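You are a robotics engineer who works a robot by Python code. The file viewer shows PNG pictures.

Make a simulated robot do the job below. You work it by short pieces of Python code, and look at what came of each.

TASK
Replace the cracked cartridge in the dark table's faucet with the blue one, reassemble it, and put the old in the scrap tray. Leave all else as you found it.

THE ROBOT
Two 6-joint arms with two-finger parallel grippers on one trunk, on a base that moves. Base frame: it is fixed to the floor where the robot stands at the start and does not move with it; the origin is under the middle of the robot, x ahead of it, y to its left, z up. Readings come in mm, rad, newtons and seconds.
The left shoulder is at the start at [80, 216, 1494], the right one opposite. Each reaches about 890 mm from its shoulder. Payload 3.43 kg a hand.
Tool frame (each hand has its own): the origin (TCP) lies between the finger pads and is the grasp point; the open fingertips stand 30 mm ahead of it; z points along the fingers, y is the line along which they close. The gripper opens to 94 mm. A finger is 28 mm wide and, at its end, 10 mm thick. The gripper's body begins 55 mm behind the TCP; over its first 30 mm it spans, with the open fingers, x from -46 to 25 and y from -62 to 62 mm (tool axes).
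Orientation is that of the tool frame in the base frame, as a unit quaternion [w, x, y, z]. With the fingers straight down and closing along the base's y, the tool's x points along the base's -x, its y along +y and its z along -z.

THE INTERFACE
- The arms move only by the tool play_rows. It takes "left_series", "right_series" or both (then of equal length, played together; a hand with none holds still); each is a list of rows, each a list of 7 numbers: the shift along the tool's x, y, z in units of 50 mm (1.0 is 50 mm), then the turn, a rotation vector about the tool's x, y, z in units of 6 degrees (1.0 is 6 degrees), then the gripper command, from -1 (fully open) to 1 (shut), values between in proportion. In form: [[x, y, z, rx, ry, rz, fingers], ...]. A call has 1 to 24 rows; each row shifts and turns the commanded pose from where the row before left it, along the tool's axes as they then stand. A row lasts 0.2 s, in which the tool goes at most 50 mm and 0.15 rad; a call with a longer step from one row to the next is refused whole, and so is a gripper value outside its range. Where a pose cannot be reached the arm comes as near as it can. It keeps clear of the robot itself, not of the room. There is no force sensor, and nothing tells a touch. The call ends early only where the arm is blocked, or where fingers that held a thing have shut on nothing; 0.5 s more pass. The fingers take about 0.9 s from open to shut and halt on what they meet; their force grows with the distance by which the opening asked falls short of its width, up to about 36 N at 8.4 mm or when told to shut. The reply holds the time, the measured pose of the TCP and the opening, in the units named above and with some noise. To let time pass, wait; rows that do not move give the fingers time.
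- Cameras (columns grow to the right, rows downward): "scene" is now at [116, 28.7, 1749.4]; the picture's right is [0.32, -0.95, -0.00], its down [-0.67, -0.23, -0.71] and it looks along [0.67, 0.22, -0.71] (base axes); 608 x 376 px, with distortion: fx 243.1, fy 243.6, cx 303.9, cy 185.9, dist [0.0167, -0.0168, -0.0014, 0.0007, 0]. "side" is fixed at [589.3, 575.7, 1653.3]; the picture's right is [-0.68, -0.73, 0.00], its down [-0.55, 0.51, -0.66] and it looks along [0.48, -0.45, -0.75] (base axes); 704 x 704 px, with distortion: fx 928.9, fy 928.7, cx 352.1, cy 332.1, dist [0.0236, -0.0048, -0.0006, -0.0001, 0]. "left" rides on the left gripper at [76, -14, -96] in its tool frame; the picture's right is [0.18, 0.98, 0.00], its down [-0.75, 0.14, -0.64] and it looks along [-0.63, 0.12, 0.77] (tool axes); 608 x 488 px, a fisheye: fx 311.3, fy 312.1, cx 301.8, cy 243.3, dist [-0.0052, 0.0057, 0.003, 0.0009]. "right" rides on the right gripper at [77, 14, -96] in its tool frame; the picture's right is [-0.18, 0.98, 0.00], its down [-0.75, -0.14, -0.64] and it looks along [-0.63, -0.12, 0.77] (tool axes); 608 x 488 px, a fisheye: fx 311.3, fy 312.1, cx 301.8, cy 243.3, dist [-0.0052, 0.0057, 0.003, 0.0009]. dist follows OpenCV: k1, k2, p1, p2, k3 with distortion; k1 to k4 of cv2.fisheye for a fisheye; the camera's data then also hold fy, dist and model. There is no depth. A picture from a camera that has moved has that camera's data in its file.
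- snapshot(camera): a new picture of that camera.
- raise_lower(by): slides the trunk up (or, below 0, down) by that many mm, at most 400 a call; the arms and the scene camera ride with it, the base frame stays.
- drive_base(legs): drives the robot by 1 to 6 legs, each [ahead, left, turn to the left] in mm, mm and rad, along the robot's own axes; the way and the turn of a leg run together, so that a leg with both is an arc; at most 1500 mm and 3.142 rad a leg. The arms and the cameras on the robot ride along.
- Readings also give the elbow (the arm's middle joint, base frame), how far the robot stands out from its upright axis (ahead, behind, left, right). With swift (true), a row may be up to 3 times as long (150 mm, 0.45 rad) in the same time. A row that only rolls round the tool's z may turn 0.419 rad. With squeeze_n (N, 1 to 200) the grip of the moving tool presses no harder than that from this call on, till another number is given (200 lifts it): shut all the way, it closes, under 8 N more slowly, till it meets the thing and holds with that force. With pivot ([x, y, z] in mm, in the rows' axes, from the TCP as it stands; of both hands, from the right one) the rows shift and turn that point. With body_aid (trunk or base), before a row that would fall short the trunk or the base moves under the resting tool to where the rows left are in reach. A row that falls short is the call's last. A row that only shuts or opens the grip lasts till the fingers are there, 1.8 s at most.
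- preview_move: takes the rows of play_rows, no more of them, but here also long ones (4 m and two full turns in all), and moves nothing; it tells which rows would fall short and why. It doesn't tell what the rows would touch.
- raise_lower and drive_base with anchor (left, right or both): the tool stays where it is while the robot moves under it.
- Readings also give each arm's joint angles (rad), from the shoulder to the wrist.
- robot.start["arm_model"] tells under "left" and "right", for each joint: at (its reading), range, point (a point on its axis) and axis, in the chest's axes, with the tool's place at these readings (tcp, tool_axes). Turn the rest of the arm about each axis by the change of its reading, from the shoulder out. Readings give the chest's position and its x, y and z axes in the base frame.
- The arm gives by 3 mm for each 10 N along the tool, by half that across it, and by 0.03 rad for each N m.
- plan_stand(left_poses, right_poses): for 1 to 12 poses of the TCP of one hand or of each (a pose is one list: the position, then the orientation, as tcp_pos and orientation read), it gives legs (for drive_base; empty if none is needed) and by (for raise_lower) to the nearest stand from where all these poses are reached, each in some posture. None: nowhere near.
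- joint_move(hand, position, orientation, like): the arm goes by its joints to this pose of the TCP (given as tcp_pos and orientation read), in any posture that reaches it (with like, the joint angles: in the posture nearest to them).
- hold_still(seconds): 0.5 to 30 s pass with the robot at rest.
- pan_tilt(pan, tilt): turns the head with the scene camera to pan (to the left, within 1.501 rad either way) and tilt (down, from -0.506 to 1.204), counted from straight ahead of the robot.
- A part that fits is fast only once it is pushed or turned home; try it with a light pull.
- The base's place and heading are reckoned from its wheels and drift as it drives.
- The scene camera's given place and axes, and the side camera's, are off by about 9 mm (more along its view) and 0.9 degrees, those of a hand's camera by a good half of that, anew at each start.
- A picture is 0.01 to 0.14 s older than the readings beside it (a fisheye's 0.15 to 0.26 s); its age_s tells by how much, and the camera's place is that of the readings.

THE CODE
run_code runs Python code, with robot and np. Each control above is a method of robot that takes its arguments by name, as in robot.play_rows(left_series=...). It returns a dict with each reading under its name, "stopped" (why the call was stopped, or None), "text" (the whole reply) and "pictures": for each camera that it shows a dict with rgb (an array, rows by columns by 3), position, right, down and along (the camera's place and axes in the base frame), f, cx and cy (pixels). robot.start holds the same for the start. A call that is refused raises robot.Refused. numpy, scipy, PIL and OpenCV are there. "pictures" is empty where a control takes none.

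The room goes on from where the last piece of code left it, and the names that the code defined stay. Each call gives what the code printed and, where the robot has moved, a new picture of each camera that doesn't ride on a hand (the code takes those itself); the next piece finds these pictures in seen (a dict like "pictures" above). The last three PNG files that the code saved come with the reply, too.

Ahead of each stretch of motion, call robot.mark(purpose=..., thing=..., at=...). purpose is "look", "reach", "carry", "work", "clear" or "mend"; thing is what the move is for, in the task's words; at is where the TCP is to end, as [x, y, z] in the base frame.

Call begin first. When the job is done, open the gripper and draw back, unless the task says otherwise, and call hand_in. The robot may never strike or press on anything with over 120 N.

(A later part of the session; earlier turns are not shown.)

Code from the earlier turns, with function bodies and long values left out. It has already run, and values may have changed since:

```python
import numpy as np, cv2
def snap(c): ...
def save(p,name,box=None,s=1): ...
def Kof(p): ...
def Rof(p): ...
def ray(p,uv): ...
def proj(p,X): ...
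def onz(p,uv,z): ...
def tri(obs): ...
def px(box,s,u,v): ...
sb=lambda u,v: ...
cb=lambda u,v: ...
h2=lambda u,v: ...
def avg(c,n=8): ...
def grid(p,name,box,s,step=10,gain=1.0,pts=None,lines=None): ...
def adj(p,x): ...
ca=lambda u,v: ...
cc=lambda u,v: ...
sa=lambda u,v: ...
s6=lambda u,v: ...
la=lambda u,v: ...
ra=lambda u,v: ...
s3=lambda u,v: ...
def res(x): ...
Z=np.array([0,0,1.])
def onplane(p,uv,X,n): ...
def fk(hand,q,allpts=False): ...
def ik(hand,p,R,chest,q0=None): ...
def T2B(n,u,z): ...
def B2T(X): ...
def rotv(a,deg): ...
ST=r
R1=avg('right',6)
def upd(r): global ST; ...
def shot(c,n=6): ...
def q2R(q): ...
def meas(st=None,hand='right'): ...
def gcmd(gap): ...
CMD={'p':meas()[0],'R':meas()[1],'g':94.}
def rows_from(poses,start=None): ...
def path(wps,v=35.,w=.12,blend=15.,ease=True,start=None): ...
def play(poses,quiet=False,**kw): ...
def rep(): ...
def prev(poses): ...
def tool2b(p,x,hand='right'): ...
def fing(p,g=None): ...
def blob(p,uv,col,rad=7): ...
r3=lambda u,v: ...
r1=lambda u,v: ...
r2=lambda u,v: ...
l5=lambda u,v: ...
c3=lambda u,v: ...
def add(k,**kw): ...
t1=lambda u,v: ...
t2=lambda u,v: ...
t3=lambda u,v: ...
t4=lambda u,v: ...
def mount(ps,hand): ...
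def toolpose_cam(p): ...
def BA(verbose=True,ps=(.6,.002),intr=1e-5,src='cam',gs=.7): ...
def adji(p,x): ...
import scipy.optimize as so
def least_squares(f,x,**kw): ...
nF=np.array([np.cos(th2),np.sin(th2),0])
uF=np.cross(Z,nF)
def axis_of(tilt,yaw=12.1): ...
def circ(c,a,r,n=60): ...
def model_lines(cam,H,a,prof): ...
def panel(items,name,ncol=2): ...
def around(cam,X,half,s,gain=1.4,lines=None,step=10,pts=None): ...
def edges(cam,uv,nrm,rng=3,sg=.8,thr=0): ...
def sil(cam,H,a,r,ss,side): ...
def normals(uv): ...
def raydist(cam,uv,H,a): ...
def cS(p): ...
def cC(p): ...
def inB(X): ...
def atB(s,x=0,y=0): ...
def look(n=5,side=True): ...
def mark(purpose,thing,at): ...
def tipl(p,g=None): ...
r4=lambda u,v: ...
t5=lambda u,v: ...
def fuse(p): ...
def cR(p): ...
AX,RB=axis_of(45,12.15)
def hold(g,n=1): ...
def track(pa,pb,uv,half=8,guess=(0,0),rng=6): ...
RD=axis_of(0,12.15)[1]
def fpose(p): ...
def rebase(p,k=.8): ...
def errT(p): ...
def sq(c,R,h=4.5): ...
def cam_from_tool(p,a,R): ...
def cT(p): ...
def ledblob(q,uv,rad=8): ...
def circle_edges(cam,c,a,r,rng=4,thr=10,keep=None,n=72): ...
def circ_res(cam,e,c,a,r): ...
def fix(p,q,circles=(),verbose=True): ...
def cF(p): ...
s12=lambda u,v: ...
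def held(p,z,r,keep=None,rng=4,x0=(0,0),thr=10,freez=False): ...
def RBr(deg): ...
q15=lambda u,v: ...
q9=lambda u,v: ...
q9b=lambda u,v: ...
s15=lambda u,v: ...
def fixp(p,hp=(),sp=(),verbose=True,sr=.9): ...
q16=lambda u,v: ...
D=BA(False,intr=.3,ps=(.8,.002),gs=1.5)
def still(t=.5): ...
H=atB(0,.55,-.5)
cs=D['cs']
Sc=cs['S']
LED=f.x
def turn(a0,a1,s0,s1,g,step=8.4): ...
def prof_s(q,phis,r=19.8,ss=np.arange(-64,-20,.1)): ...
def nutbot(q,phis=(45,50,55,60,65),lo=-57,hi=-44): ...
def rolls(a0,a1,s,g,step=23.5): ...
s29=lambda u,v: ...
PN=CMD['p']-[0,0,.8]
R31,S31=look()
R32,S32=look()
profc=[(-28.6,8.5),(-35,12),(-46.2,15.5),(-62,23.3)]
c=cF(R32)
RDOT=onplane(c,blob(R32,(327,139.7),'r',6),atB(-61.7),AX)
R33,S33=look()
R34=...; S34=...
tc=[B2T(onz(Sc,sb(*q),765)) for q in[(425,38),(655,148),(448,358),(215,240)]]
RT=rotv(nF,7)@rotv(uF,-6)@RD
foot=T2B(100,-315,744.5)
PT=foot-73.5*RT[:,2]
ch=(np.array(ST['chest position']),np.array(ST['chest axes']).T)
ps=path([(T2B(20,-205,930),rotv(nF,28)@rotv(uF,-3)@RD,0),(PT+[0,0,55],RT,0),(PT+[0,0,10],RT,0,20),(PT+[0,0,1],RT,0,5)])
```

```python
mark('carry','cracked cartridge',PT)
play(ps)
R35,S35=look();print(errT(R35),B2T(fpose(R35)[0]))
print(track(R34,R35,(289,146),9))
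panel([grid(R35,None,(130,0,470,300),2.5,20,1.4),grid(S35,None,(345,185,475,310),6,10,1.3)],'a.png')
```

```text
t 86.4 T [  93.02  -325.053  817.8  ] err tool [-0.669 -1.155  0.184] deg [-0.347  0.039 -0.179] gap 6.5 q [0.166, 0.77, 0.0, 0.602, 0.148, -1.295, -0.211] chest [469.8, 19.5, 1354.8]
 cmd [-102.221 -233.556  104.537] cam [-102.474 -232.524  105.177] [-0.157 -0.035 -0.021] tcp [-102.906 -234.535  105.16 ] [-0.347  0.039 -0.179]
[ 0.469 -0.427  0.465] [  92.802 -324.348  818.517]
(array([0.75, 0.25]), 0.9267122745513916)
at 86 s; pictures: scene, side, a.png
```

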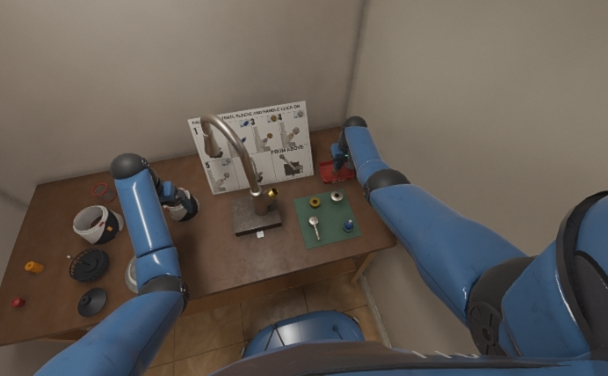

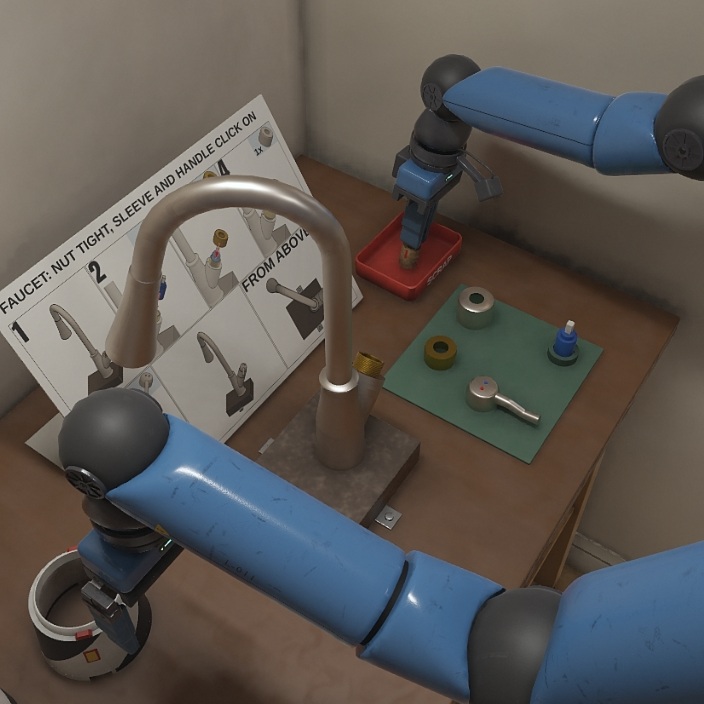

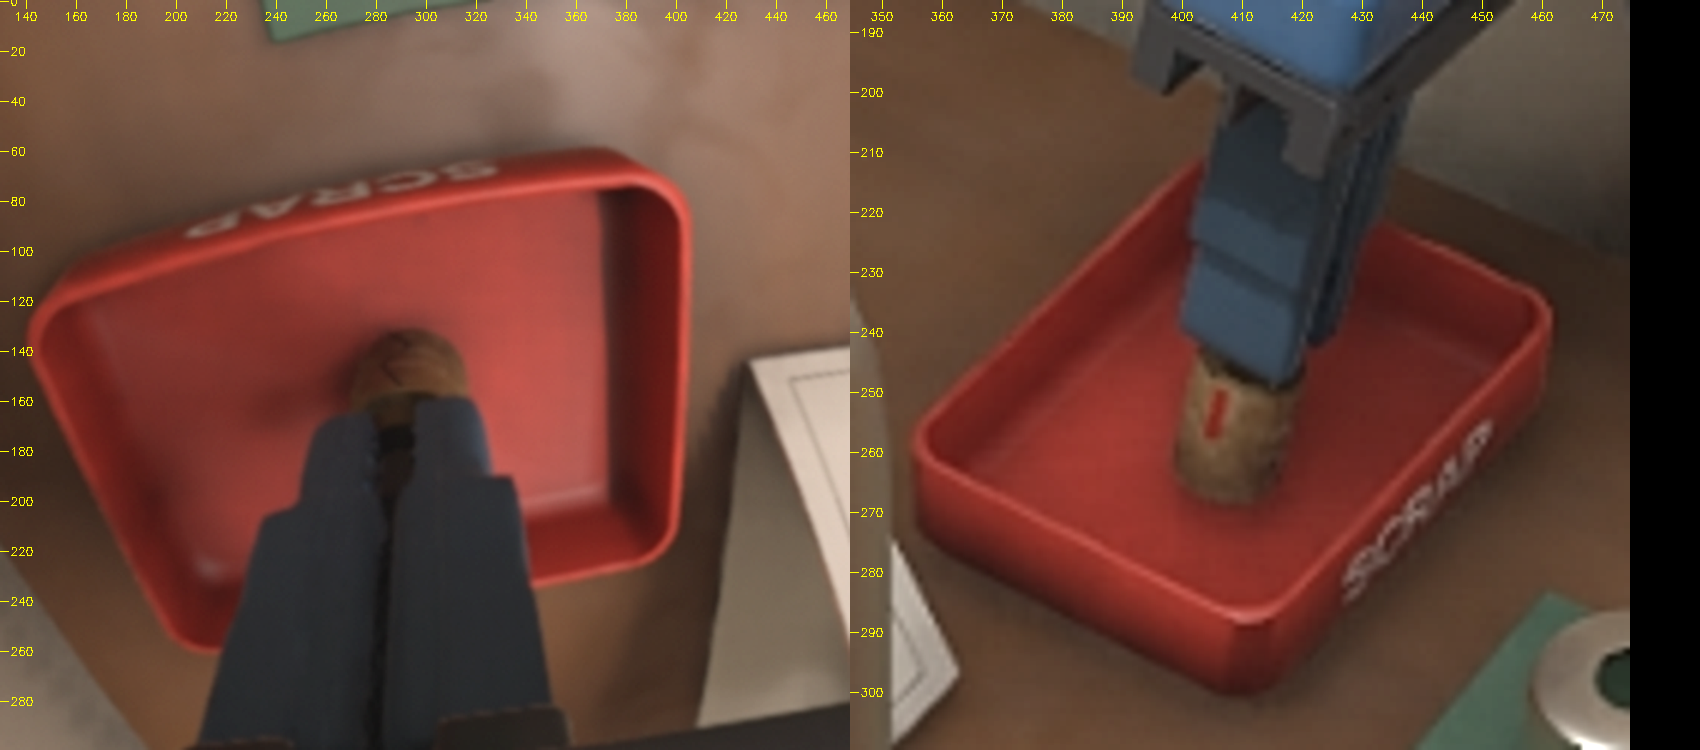

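```python
PT=CMD['p']-[0,0,1.3]
mark('clear','cracked cartridge',PT)
play([(PT,RT,0),(PT,RT,36),(PT,RT,36)])
R36,S36=look();C36=shot('scene',12)
PB=D['P']['stem'];Xb=PB-[0,0,30]
panel([around(cC(C36),Xb,12,20),around(cS(S36),Xb,30,8),grid(R1,None,(210,0,260,30),9,10,1.5),around(cs['R'],Xb,24,10),around(cs['L'],Xb,24,10),grid(S36,None,(355,200,465,305),4.3,10,1.3)],'a.png',3)
```

```text
t 87.5 T [  91.657 -324.252  814.9  ] err tool [ 0.861 -0.551  1.718] deg [-0.33  -0.082 -0.073] gap 35.9 q [0.166, 0.773, 0.0, 0.59, 0.148, -1.285, -0.211] chest [469.5, 19.6, 1354.7]
 cmd [-102.221 -234.475  103.618] cam [-101.81  -234.49   103.618] [-0.095 -0.031 -0.082] tcp [-101.545 -236.017  102.54 ] [-0.33  -0.082 -0.073]
at 88 s; pictures: scene, side, a.png
```

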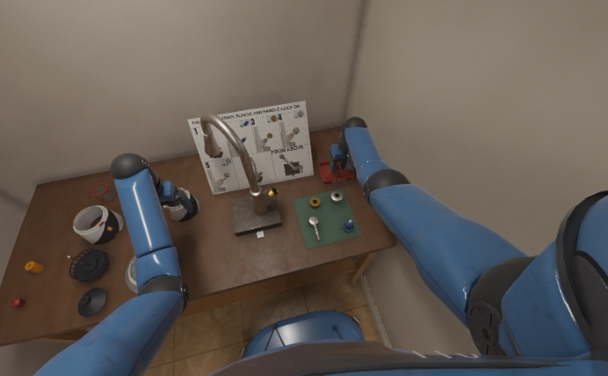

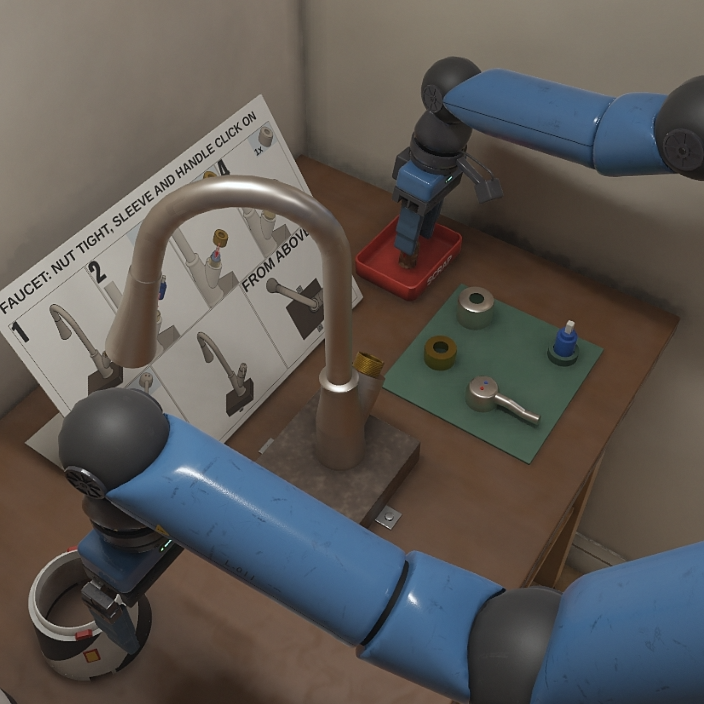

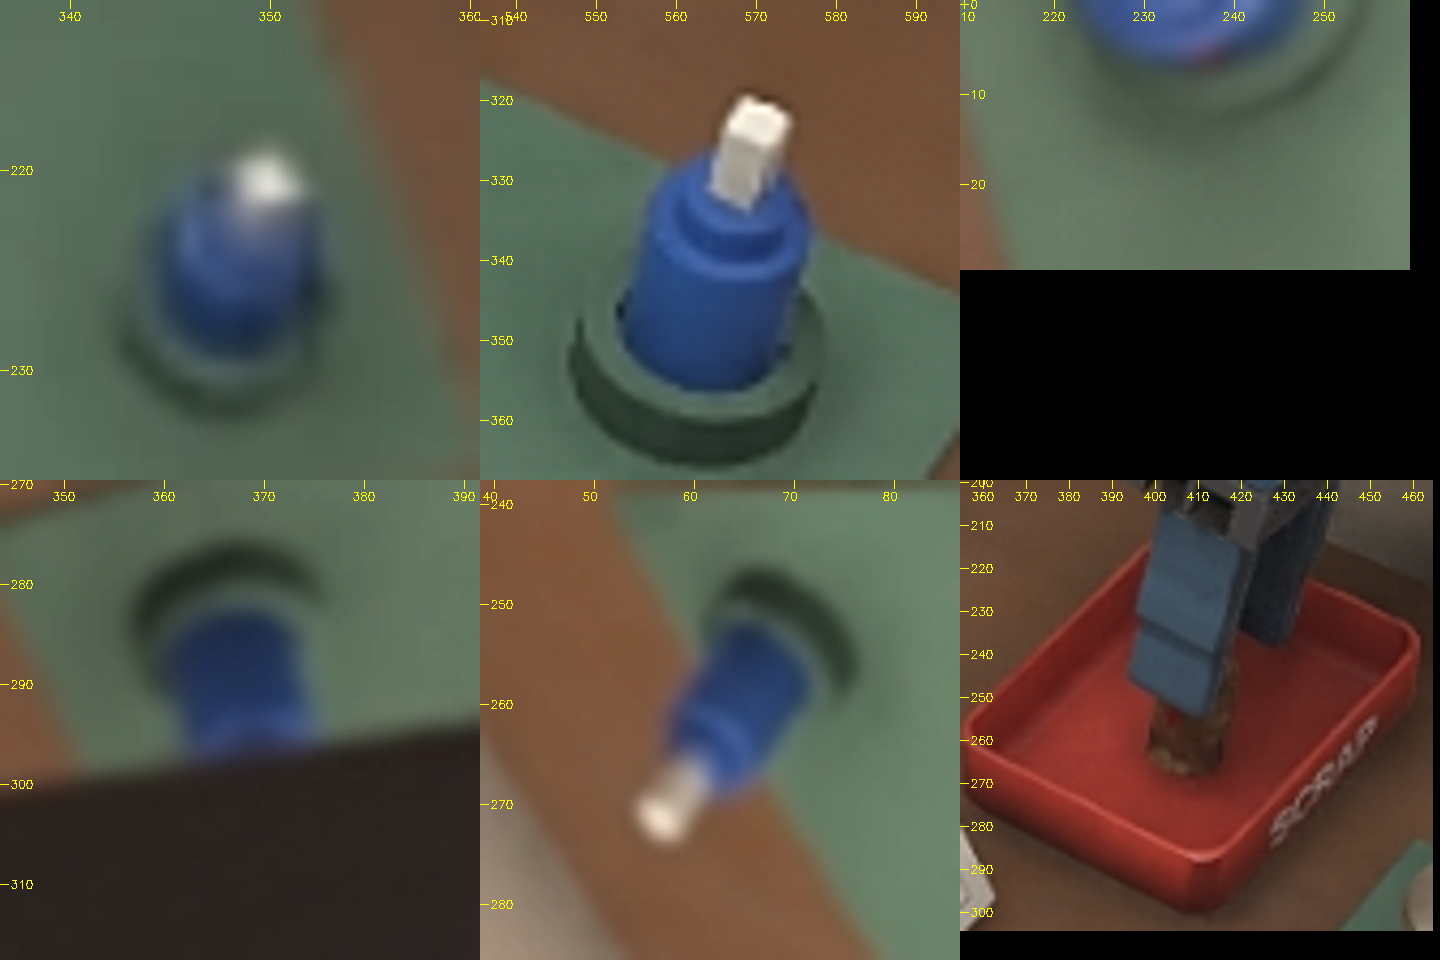

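```python
X=onz(cs['R1'],(237.6,6.0),776);print(B2T(X)-B2T(PB))
RDr=lambda d:RD@rotv([0,0,1],d)
ps=path([(CMD['p']-38*RT[:,2],RT,36,25),(T2B(-90,-295,868),RDr(70),28),(PB+[0,0,44],RDr(90),26)],w=.14);prev(ps)
mark('reach','blue cartridge',PB+[0,0,17])
play(ps+[ps[-1]])
R37,S37=look();print(errT(R37))
profb=[(-16.1,8.5),(-22.5,12.3),(-50,12.3)]
c=cR(R37);panel([around(c,PB-[0,0,25],55,6,lines=model_lines(c,PB,Z,profb)+[proj(c,sq(PB,RD,3.7))]),around(c,PB-[0,0,25],55,6,gain=1.7),around(cS(S37),PB,50,6)],'a.png',3)
```

```text
[ 13.892   1.613 -26.282]
every row is in reach
t 90.8 T [-147.052 -286.701  844.3  ] err tool [0.97  2.668 1.982] deg [ 0.072  0.089 -0.029] gap 25.8 q [0.101, 0.017, 0.0, 1.85, 0.002, -1.869, 1.456] chest [469.9, 19.6, 1354.7]
 cmd [ 139.733 -187.518   98.422] cam [ 136.974 -187.435   98.123] [ 0.223 -0.021  0.138] tcp [ 137.065 -188.234   96.335] [ 0.072  0.089 -0.029]
[ 2.713  0.622 -1.067]
at 91 s; pictures: scene, side, a.png
```

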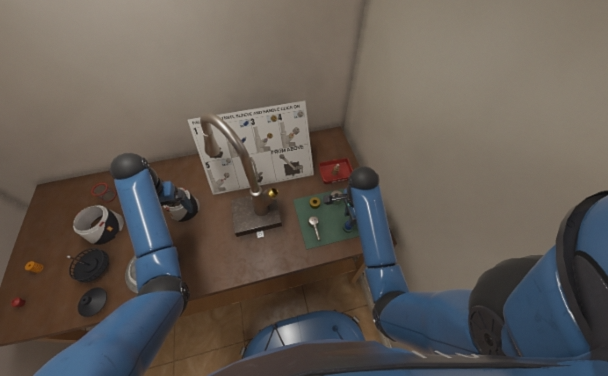

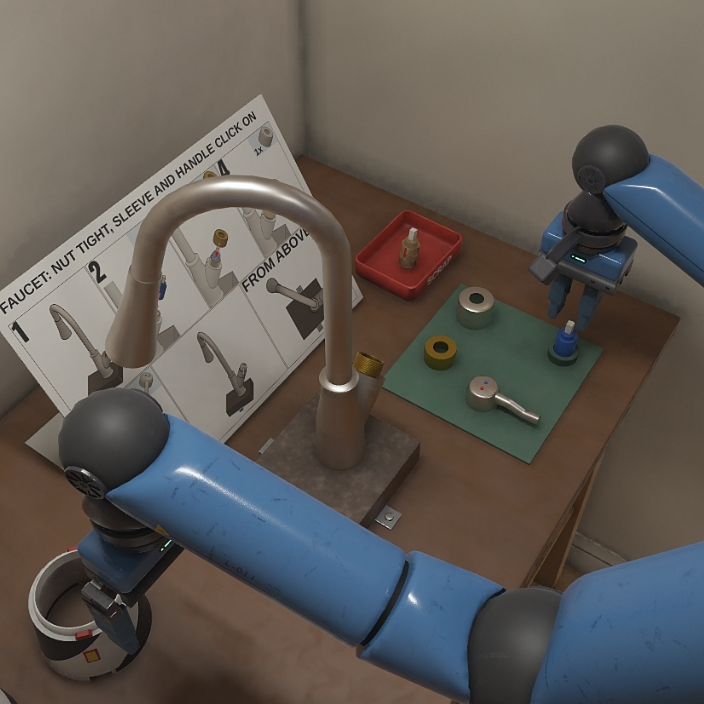

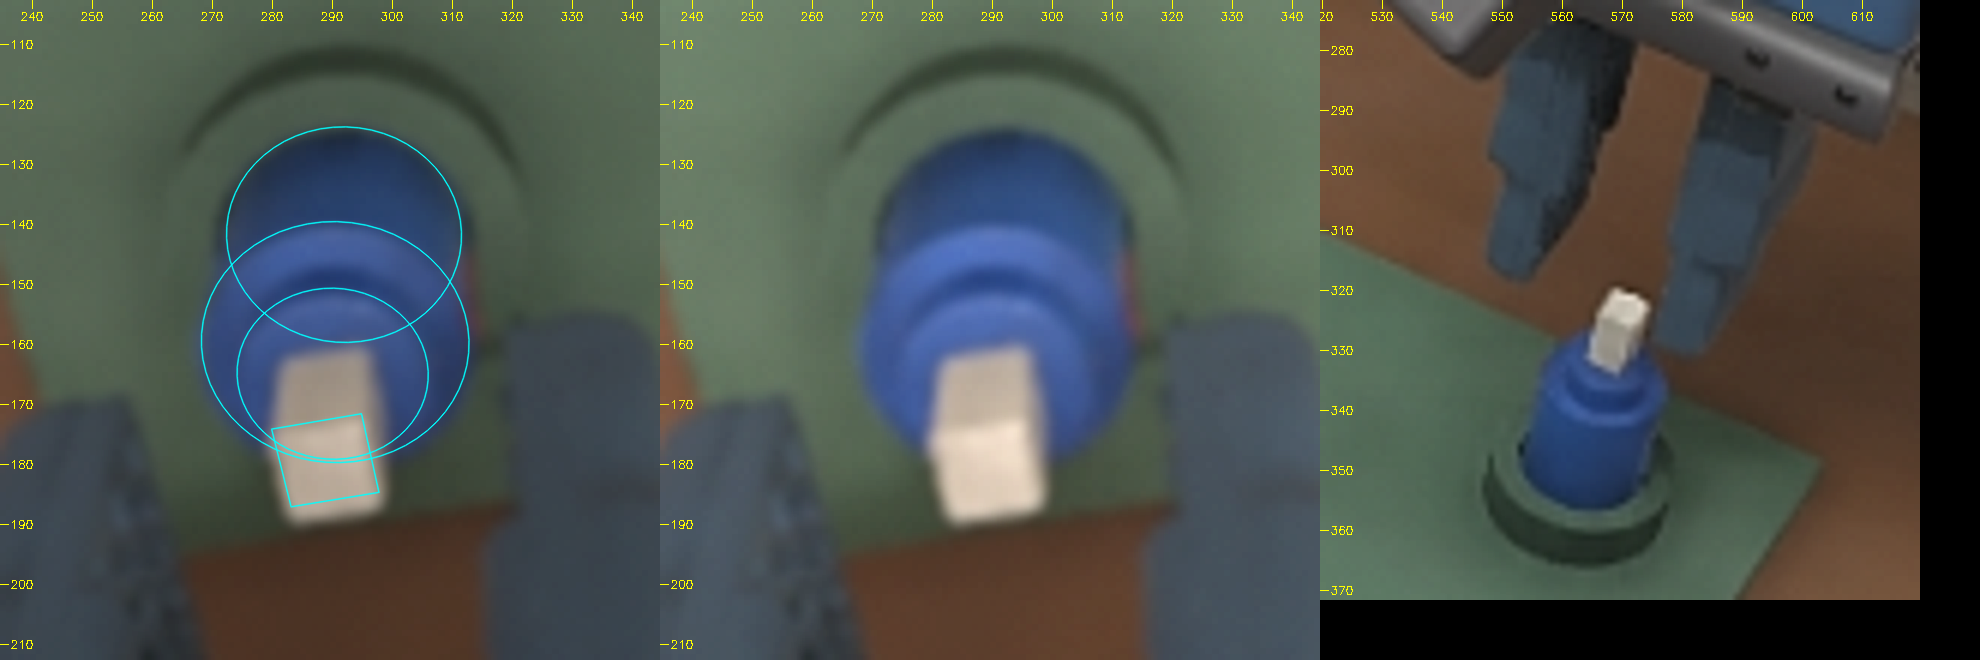

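```python
sh=lambda u,v:px((535,310),16,u,v)
cp=np.array([onz(Sc,sh(*q),741.3) for q in[(193,705),(205,760),(260,835),(350,885),(470,906),(580,885),(655,830)]])
f=so.least_squares(lambda x:np.linalg.norm(cp[:,:2]-x[:2],axis=1)-x[2],[*PB[:2],20]);hc=np.r_[f.x[:2],741.3];print(B2T(hc),f.x[2],f.fun)
print('stem top',raydist(Sc,[sh(572,208)],hc,Z))
u0,v0=np.round(proj(c,PB-[0,0,25])).astype(int)-55
uvb=px((u0,v0),6,990-660,470);print(uvb)
a,R=fpose(R37)
for z in(801,802.5,804,805.5):X=onz(c,uvb,z);print(z,B2T(X),R.T@(X-a),B2T(onz(Sc,sh(572,208),z)))
print('led',ledblob(S37,proj(Sc,a+R@LED),12)-proj(Sc,a+R@LED))
x=np.zeros(3)
for rg in(4,2.5):
    g=lambda x:(hc+[x[0],x[1],0],Z,f.x[2])
    e=circle_edges(c,*g(x),2,6,lambda uv,m:uv[:,1]<m[1]-14);x[:2]=so.least_squares(lambda x:circ_res(c,e,*g(x))/.25,x[:2],loss='cauchy').x
print('holder in hand cam',B2T(hc+x))
print(B2T(tri([(Sc,sh(572,208)),(cC(C36),(349.7,220.6)),(c,uvb)])[0]))
```

```text
[-149.778 -286.943  741.3  ] 19.197547704678996 [-0.165  0.027  0.272 -0.005 -0.184 -0.092  0.147]
stem top (array([0.216]), array([61.292]))
(np.float64(289.5833333333333), np.float64(180.91666666666669))
801 [-149.701 -289.3    801.   ] [-2.271 -2.586 44.22 ] [-149.6   -288.456  801.   ]
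802.5 [-149.487 -288.508  802.5  ] [-1.479 -2.374 42.72 ] [-149.964 -287.083  802.5  ]
804 [-149.272 -287.717  804.   ] [-0.687 -2.162 41.22 ] [-150.328 -285.711  804.   ]
805.5 [-149.057 -286.926  805.5  ] [ 0.105 -1.949 39.72 ] [-150.692 -284.338  805.5  ]
led [-2.502  0.922]
holder in hand cam [-149.801 -288.755  741.3  ]
[-150.005 -287.989  801.24 ]
at 91 s; pictures: none, as the robot has not moved
```

```python
CMD['p']=a.copy();PG=a+R@[-1.5,-2.3,25.2]
ps=path([(PG,RDr(90),20,9)]);play(ps+[(PG,RDr(90),0)])
R38,S38=look();print(errT(R38))
if 5<ST['right_finger_gap']<12:
    mark('carry','blue cartridge',atB(5))
    play(path([(PG+[0,0,28],RDr(90),0,9)]))
    R39,S39=look()
    panel([grid(p,None,(230,85,360,235),4.5,10,1.5) for p in(R34,R38,R39)]+[around(cS(q),PB,50,6) for q in(S38,S39)],'a.png',3)
```

```text
t 92.6 T [-151.054 -286.77   821.2  ] err tool [ 1.774 -1.681 -1.18 ] deg [ 0.072  0.089 -0.029] gap 6.5 q [0.108, -0.003, 0.0, 1.803, 0.002, -1.799, 1.447] chest [470.2, 19.5, 1354.7]
 cmd [ 139.386 -206.699   80.462] cam [ 141.105 -205.045   81.559] [0.173 0.092 0.009] tcp [ 141.067 -204.61    80.042] [ 0.072  0.089 -0.029]
[-1.701  1.082  1.563]
t 94.2 T [-151.588 -288.804  851.4  ] err tool [-0.258 -2.221 -3.38 ] deg [ 0.233  0.106 -0.029] gap 6.5 q [0.106, 0.01, 0.0, 1.878, 0.002, -1.894, 1.45] chest [469.8, 19.5, 1354.7]
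 cmd [ 139.386 -186.9    100.261] cam [ 142.144 -183.733  102.258] [0.341 0.194 0.079] tcp [ 141.607 -184.692  102.834] [ 0.233  0.106 -0.029]
at 94 s; pictures: scene, side, a.png
```

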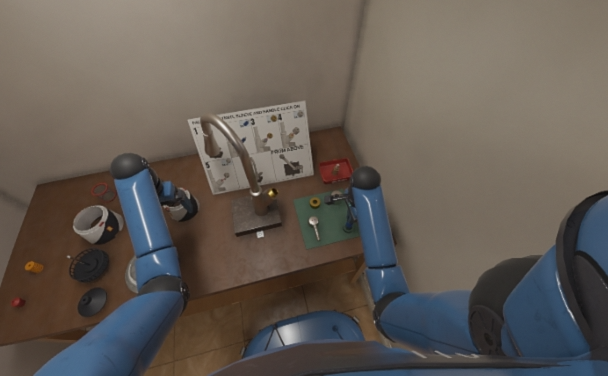

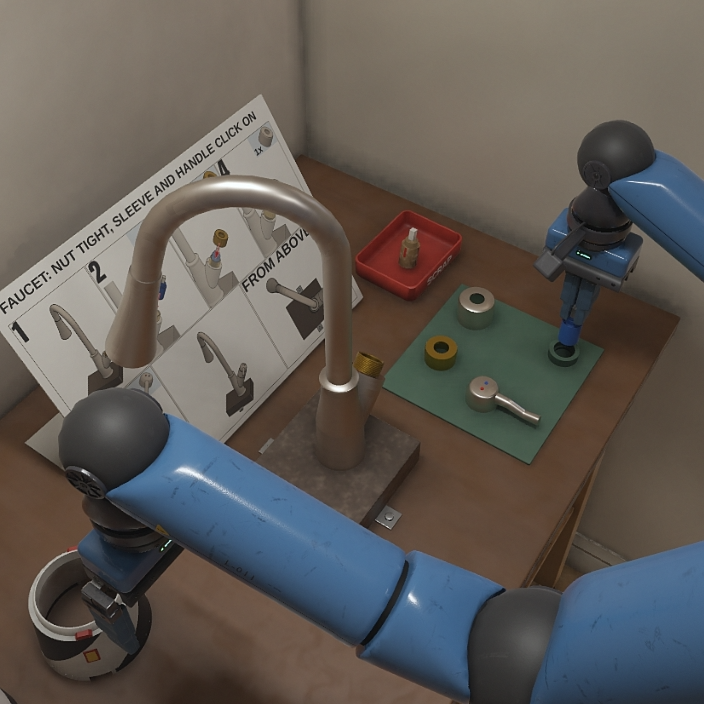

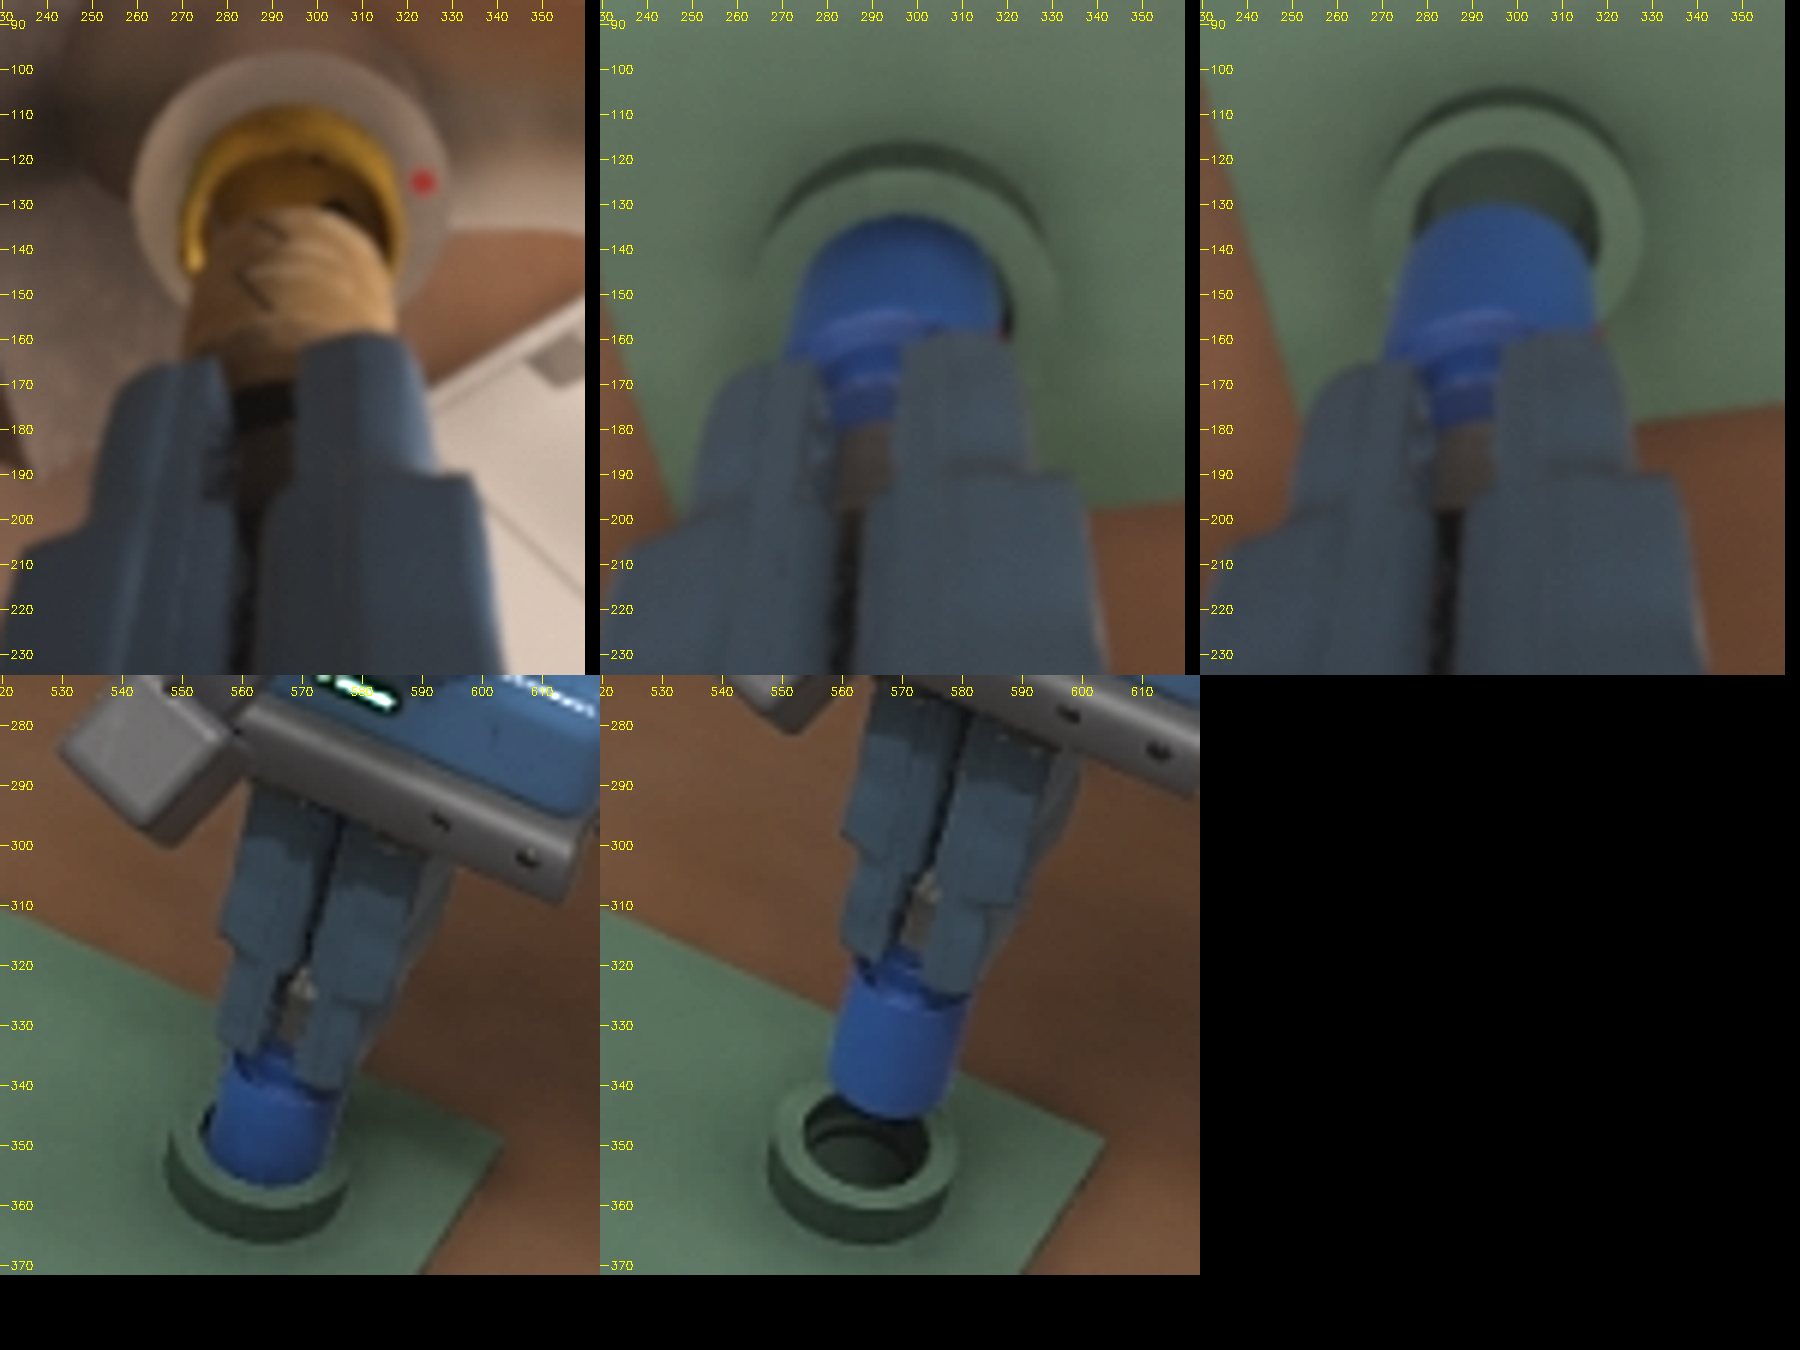

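```python
rebase(R39,.6)
ps=path([(T2B(-95,-228,915),rotv(nF,20)@RDr(48),0),(atB(64),RB,0),(atB(40),RB,0,12)],w=.14);prev(ps)
play(ps+[ps[-1]])
shl=(-62,23.85,lambda uv,m:uv[:,1]<m[1]+10)
R40,S40=look();fix(R40,S40,[shl])
print('dot',blob(R40,proj(cF(R40),RDOT),'r',6)-proj(cF(R40),RDOT),blob(R34,proj(cF(R34),RDOT),'r',6)-proj(cF(R34),RDOT))
def flank(q,r,ss):
    c=cS(q);out=[]
    for side in(1,-1):
        uv=sil(c,H,AX,r,ss,side);e=edges(c,uv,normals(uv),3.5,thr=6);d,s_=raydist(c,e,H,AX);k=np.polyfit(s_-ss[0],d,1);out.append(k)
    m=np.mean(out,0);return 'offset at s=%.0f: %.2f tilt %.2f deg r %.2f'%(ss[0],m[1],np.degrees(m[0]),(out[0][1]-out[1][1])/2)
print(flank(S34,12.3,np.arange(-23,5,1.5)),'|',flank(S40,12.3,np.arange(-31,-4,1.5)))
arc=lambda uv,m:uv[:,1]<m[1]-8
print([held(p,74.2,12.3,arc) for p in(R34,R39,R40)])
panel([grid(p,None,(230,85,360,235),5.5,10,1.5) for p in(R34,R40)],'a.png')
panel([grid(p,None,(335,285,430,395),8,10,1.3) for p in(S34,S40)],'b.png')
```

```text
every row is in reach
t 97.7 T [ -10.273 -112.635  937.8  ] err tool [-0.169  0.71   0.38 ] deg [-0.189  0.049 -0.016] gap 6.5 q [0.012, 0.401, 0.0, 1.433, 0.81, -1.775, 0.171] chest [469.9, 19.7, 1354.7]
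 cmd [-0. -0. 40.] cam [-0.097  0.063 40.14 ] [-0.117 -0.003 -0.031] tcp [-0.169  0.71  39.62 ] [-0.189  0.049 -0.016]
fix [-0.326  0.443 39.729] rot [-0.218 -0.106 -0.001] read [-0.133  0.387 39.88 ] dr [0.15] side res [array([-0.31, -0.23])] n [31, 3, 4] rms 0.21
dot [-0.277 -0.405] [ 0.089 -0.111]
offset at s=-23: -0.98 tilt 0.40 deg r 11.64 | offset at s=-31: 0.34 tilt 0.02 deg r 12.42
[(array([ 0.508, -0.147,  0.488]), 17, np.float64(0.19)), (array([0.771, 0.31 , 0.41 ]), 22, np.float64(0.13)), (array([0.801, 0.215, 0.496]), 25, np.float64(0.17))]
at 98 s; pictures: scene, side, a.png, b.png
```

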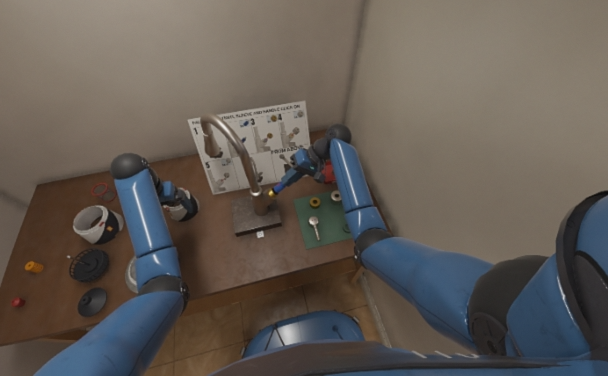

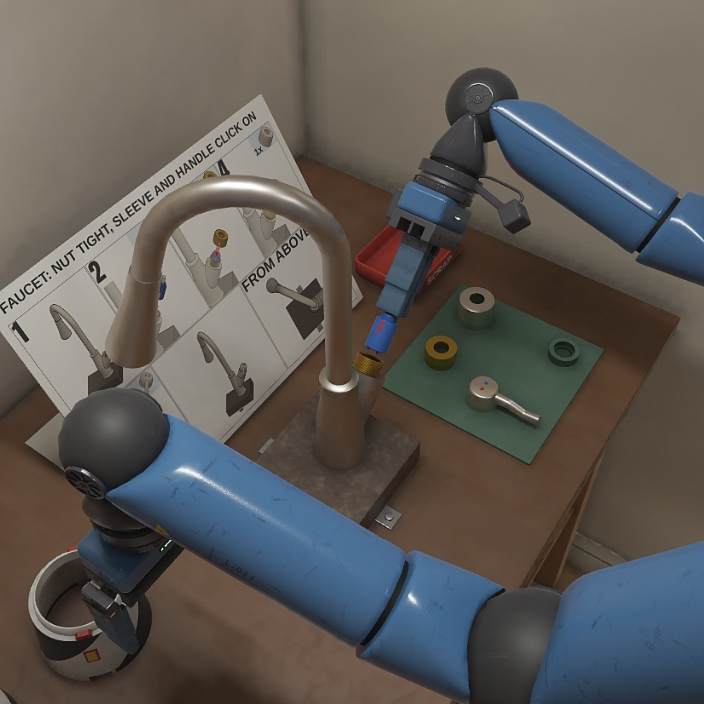

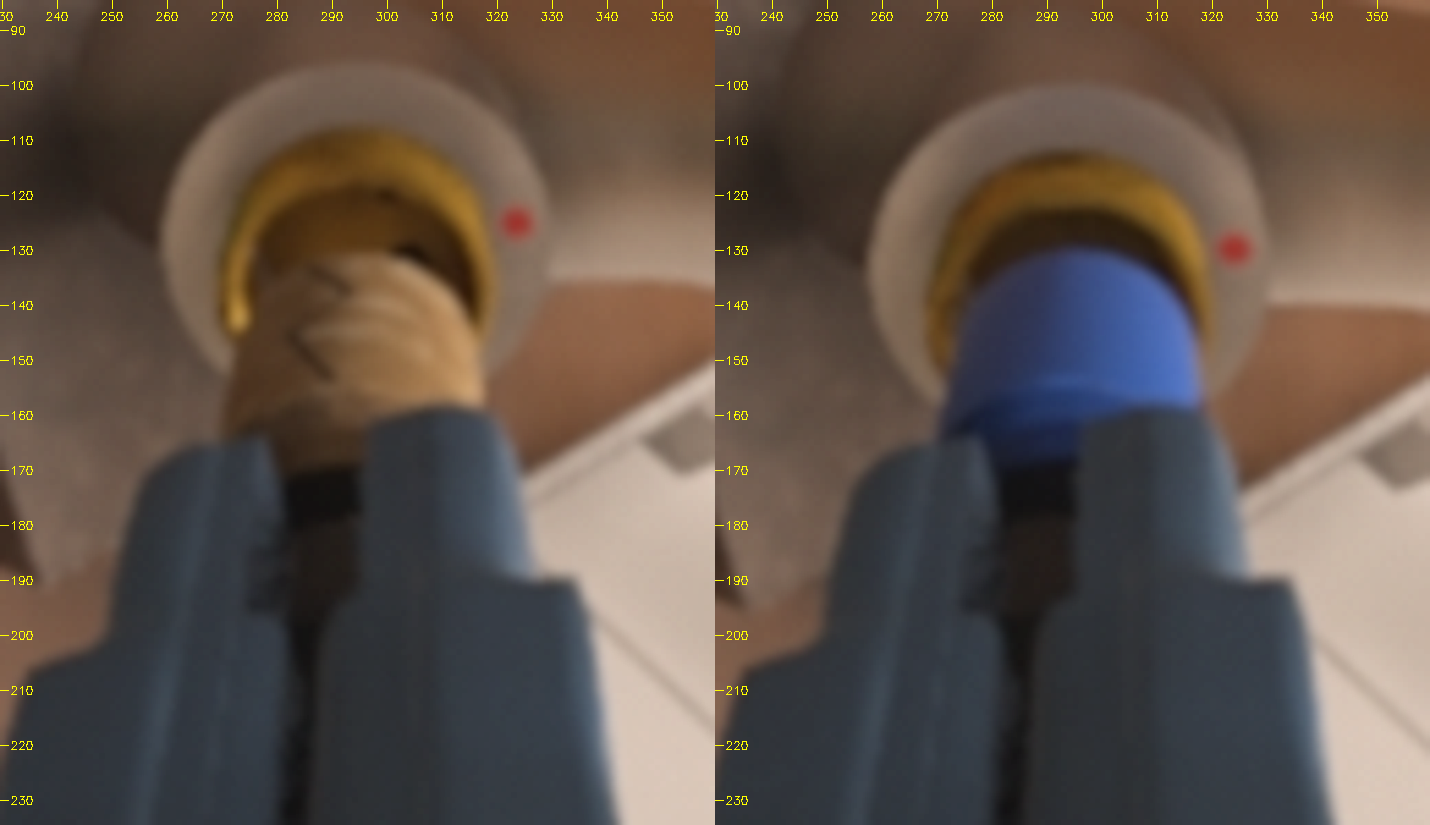

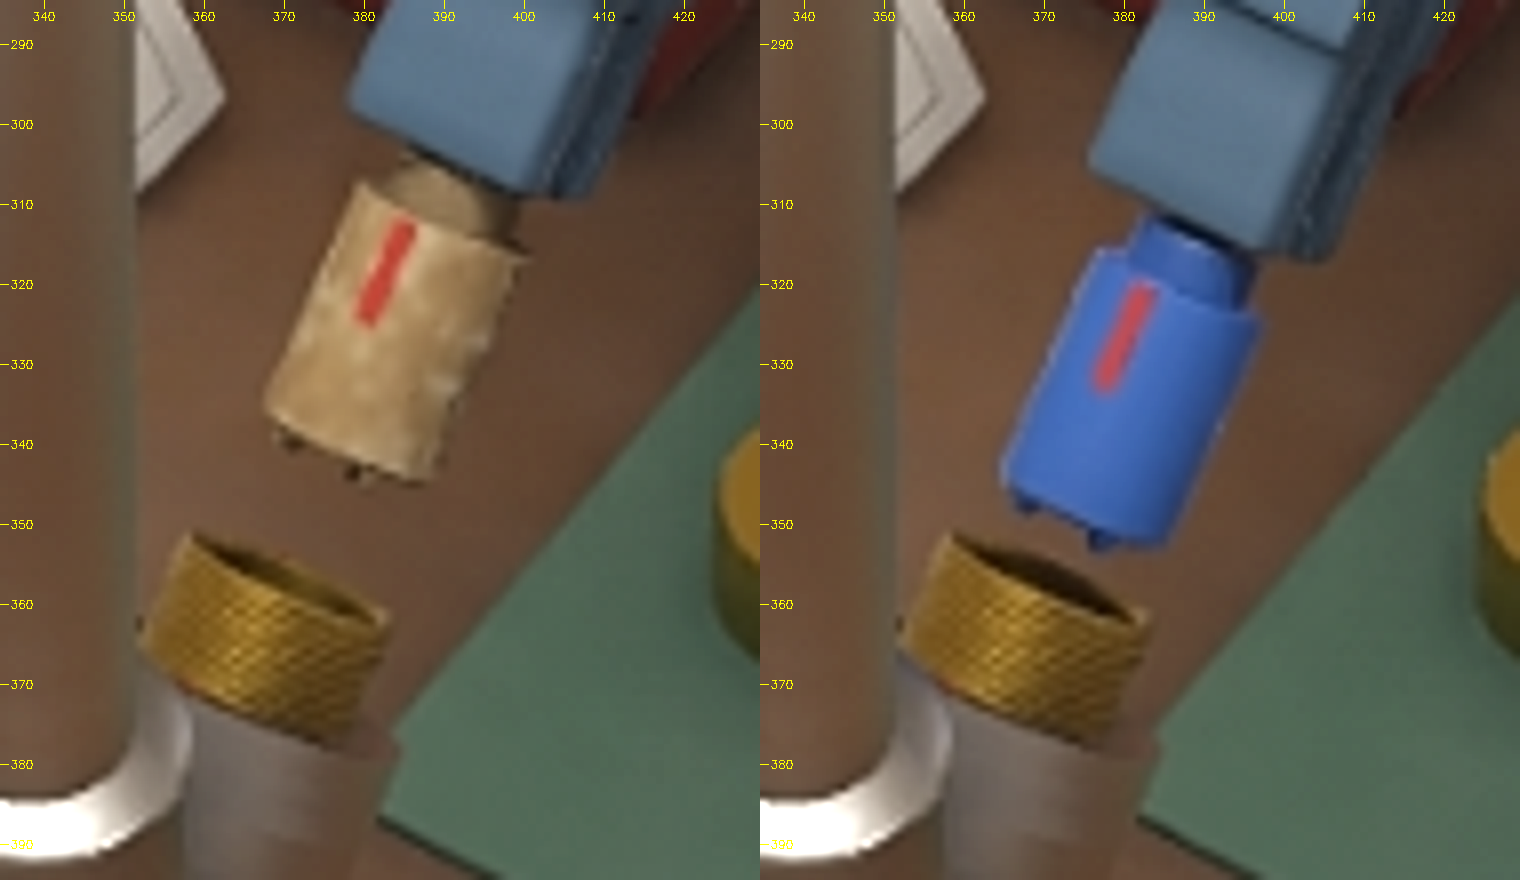

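```python
CMD['p']=atB(39.7,.25,.7)
ps=path([(atB(20),RB,0,5)]);play(ps)
R41,S41=look();fix(R41,S41,[(-62,23.85,lambda uv,m:uv[:,1]<m[1])])
print(flank(S41,12.3,np.arange(-42,-23,1.5)),track(R40,R41,(290,163),9))
s_=inB(R41['fix'][0])[2]
if s_<22:
    mark('work','blue cartridge',atB(5))
    ps=path([(atB(2),RB,0,5)]);play(ps+[ps[-1]])
    R42,S42=look();fix(R42,S42,[(-62,23.85,lambda uv,m:uv[:,1]<m[1]-5)]);print(track(R40,R42,(290,163),9))
else: R42,S42=R41,S41
panel([grid(p,None,(230,85,360,235),5.5,10,1.5) for p in(R33,R42)],'a.png')
panel([grid(p,None,(335,285,430,395),8,10,1.3) for p in(S33,S42)],'b.png')
```

```text
t 99.1 T [ -10.454 -100.022  924.1  ] err tool [-0.021 -0.058 -1.013] deg [-0.196  0.198 -0.078] gap 6.5 q [-0.012, 0.401, 0.0, 1.389, 0.805, -1.73, 0.155] chest [469.6, 19.7, 1354.7]
 cmd [-0. -0. 20.] cam [-2.122 -0.013 21.754] [-0.339  0.043 -0.097] tcp [-0.021 -0.058 21.013] [-0.196  0.198 -0.078]
fix [-1.198 -0.893 20.686] rot [-0.26   0.095 -0.09 ] read [-1.072 -0.035 21.383] dr [0.129] side res [array([-0.02, -0.11])] n [26, 1, 4] rms 0.08
offset at s=-42: -0.16 tilt 0.49 deg r 12.42 (array([0., 0.]), 0.9979133605957031)
t 100.4 T [ -9.193 -89.76  912.2  ] err tool [-1.309 -1.219 -3.344] deg [-0.432 -0.074 -0.081] gap 6.5 q [-0.037, 0.396, 0.0, 1.36, 0.798, -1.684, 0.147] chest [469.1, 18.5, 1354.5]
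 cmd [0. 0. 2.] cam [-0.122 -1.462  5.912] [-0.442 -0.138 -0.094] tcp [-1.309 -1.219  5.344] [-0.432 -0.074 -0.081]
fix [-0.738 -0.96   5.421] rot [-0.458 -0.159 -0.091] read [-0.715 -1.34   5.628] dr [0.19] side res [array([-0.15, -0.15])] n [23, 1, 4] rms 0.14
(array([0., 0.]), 0.9962154030799866)
at 100 s; pictures: scene, side, a.png, b.png
```

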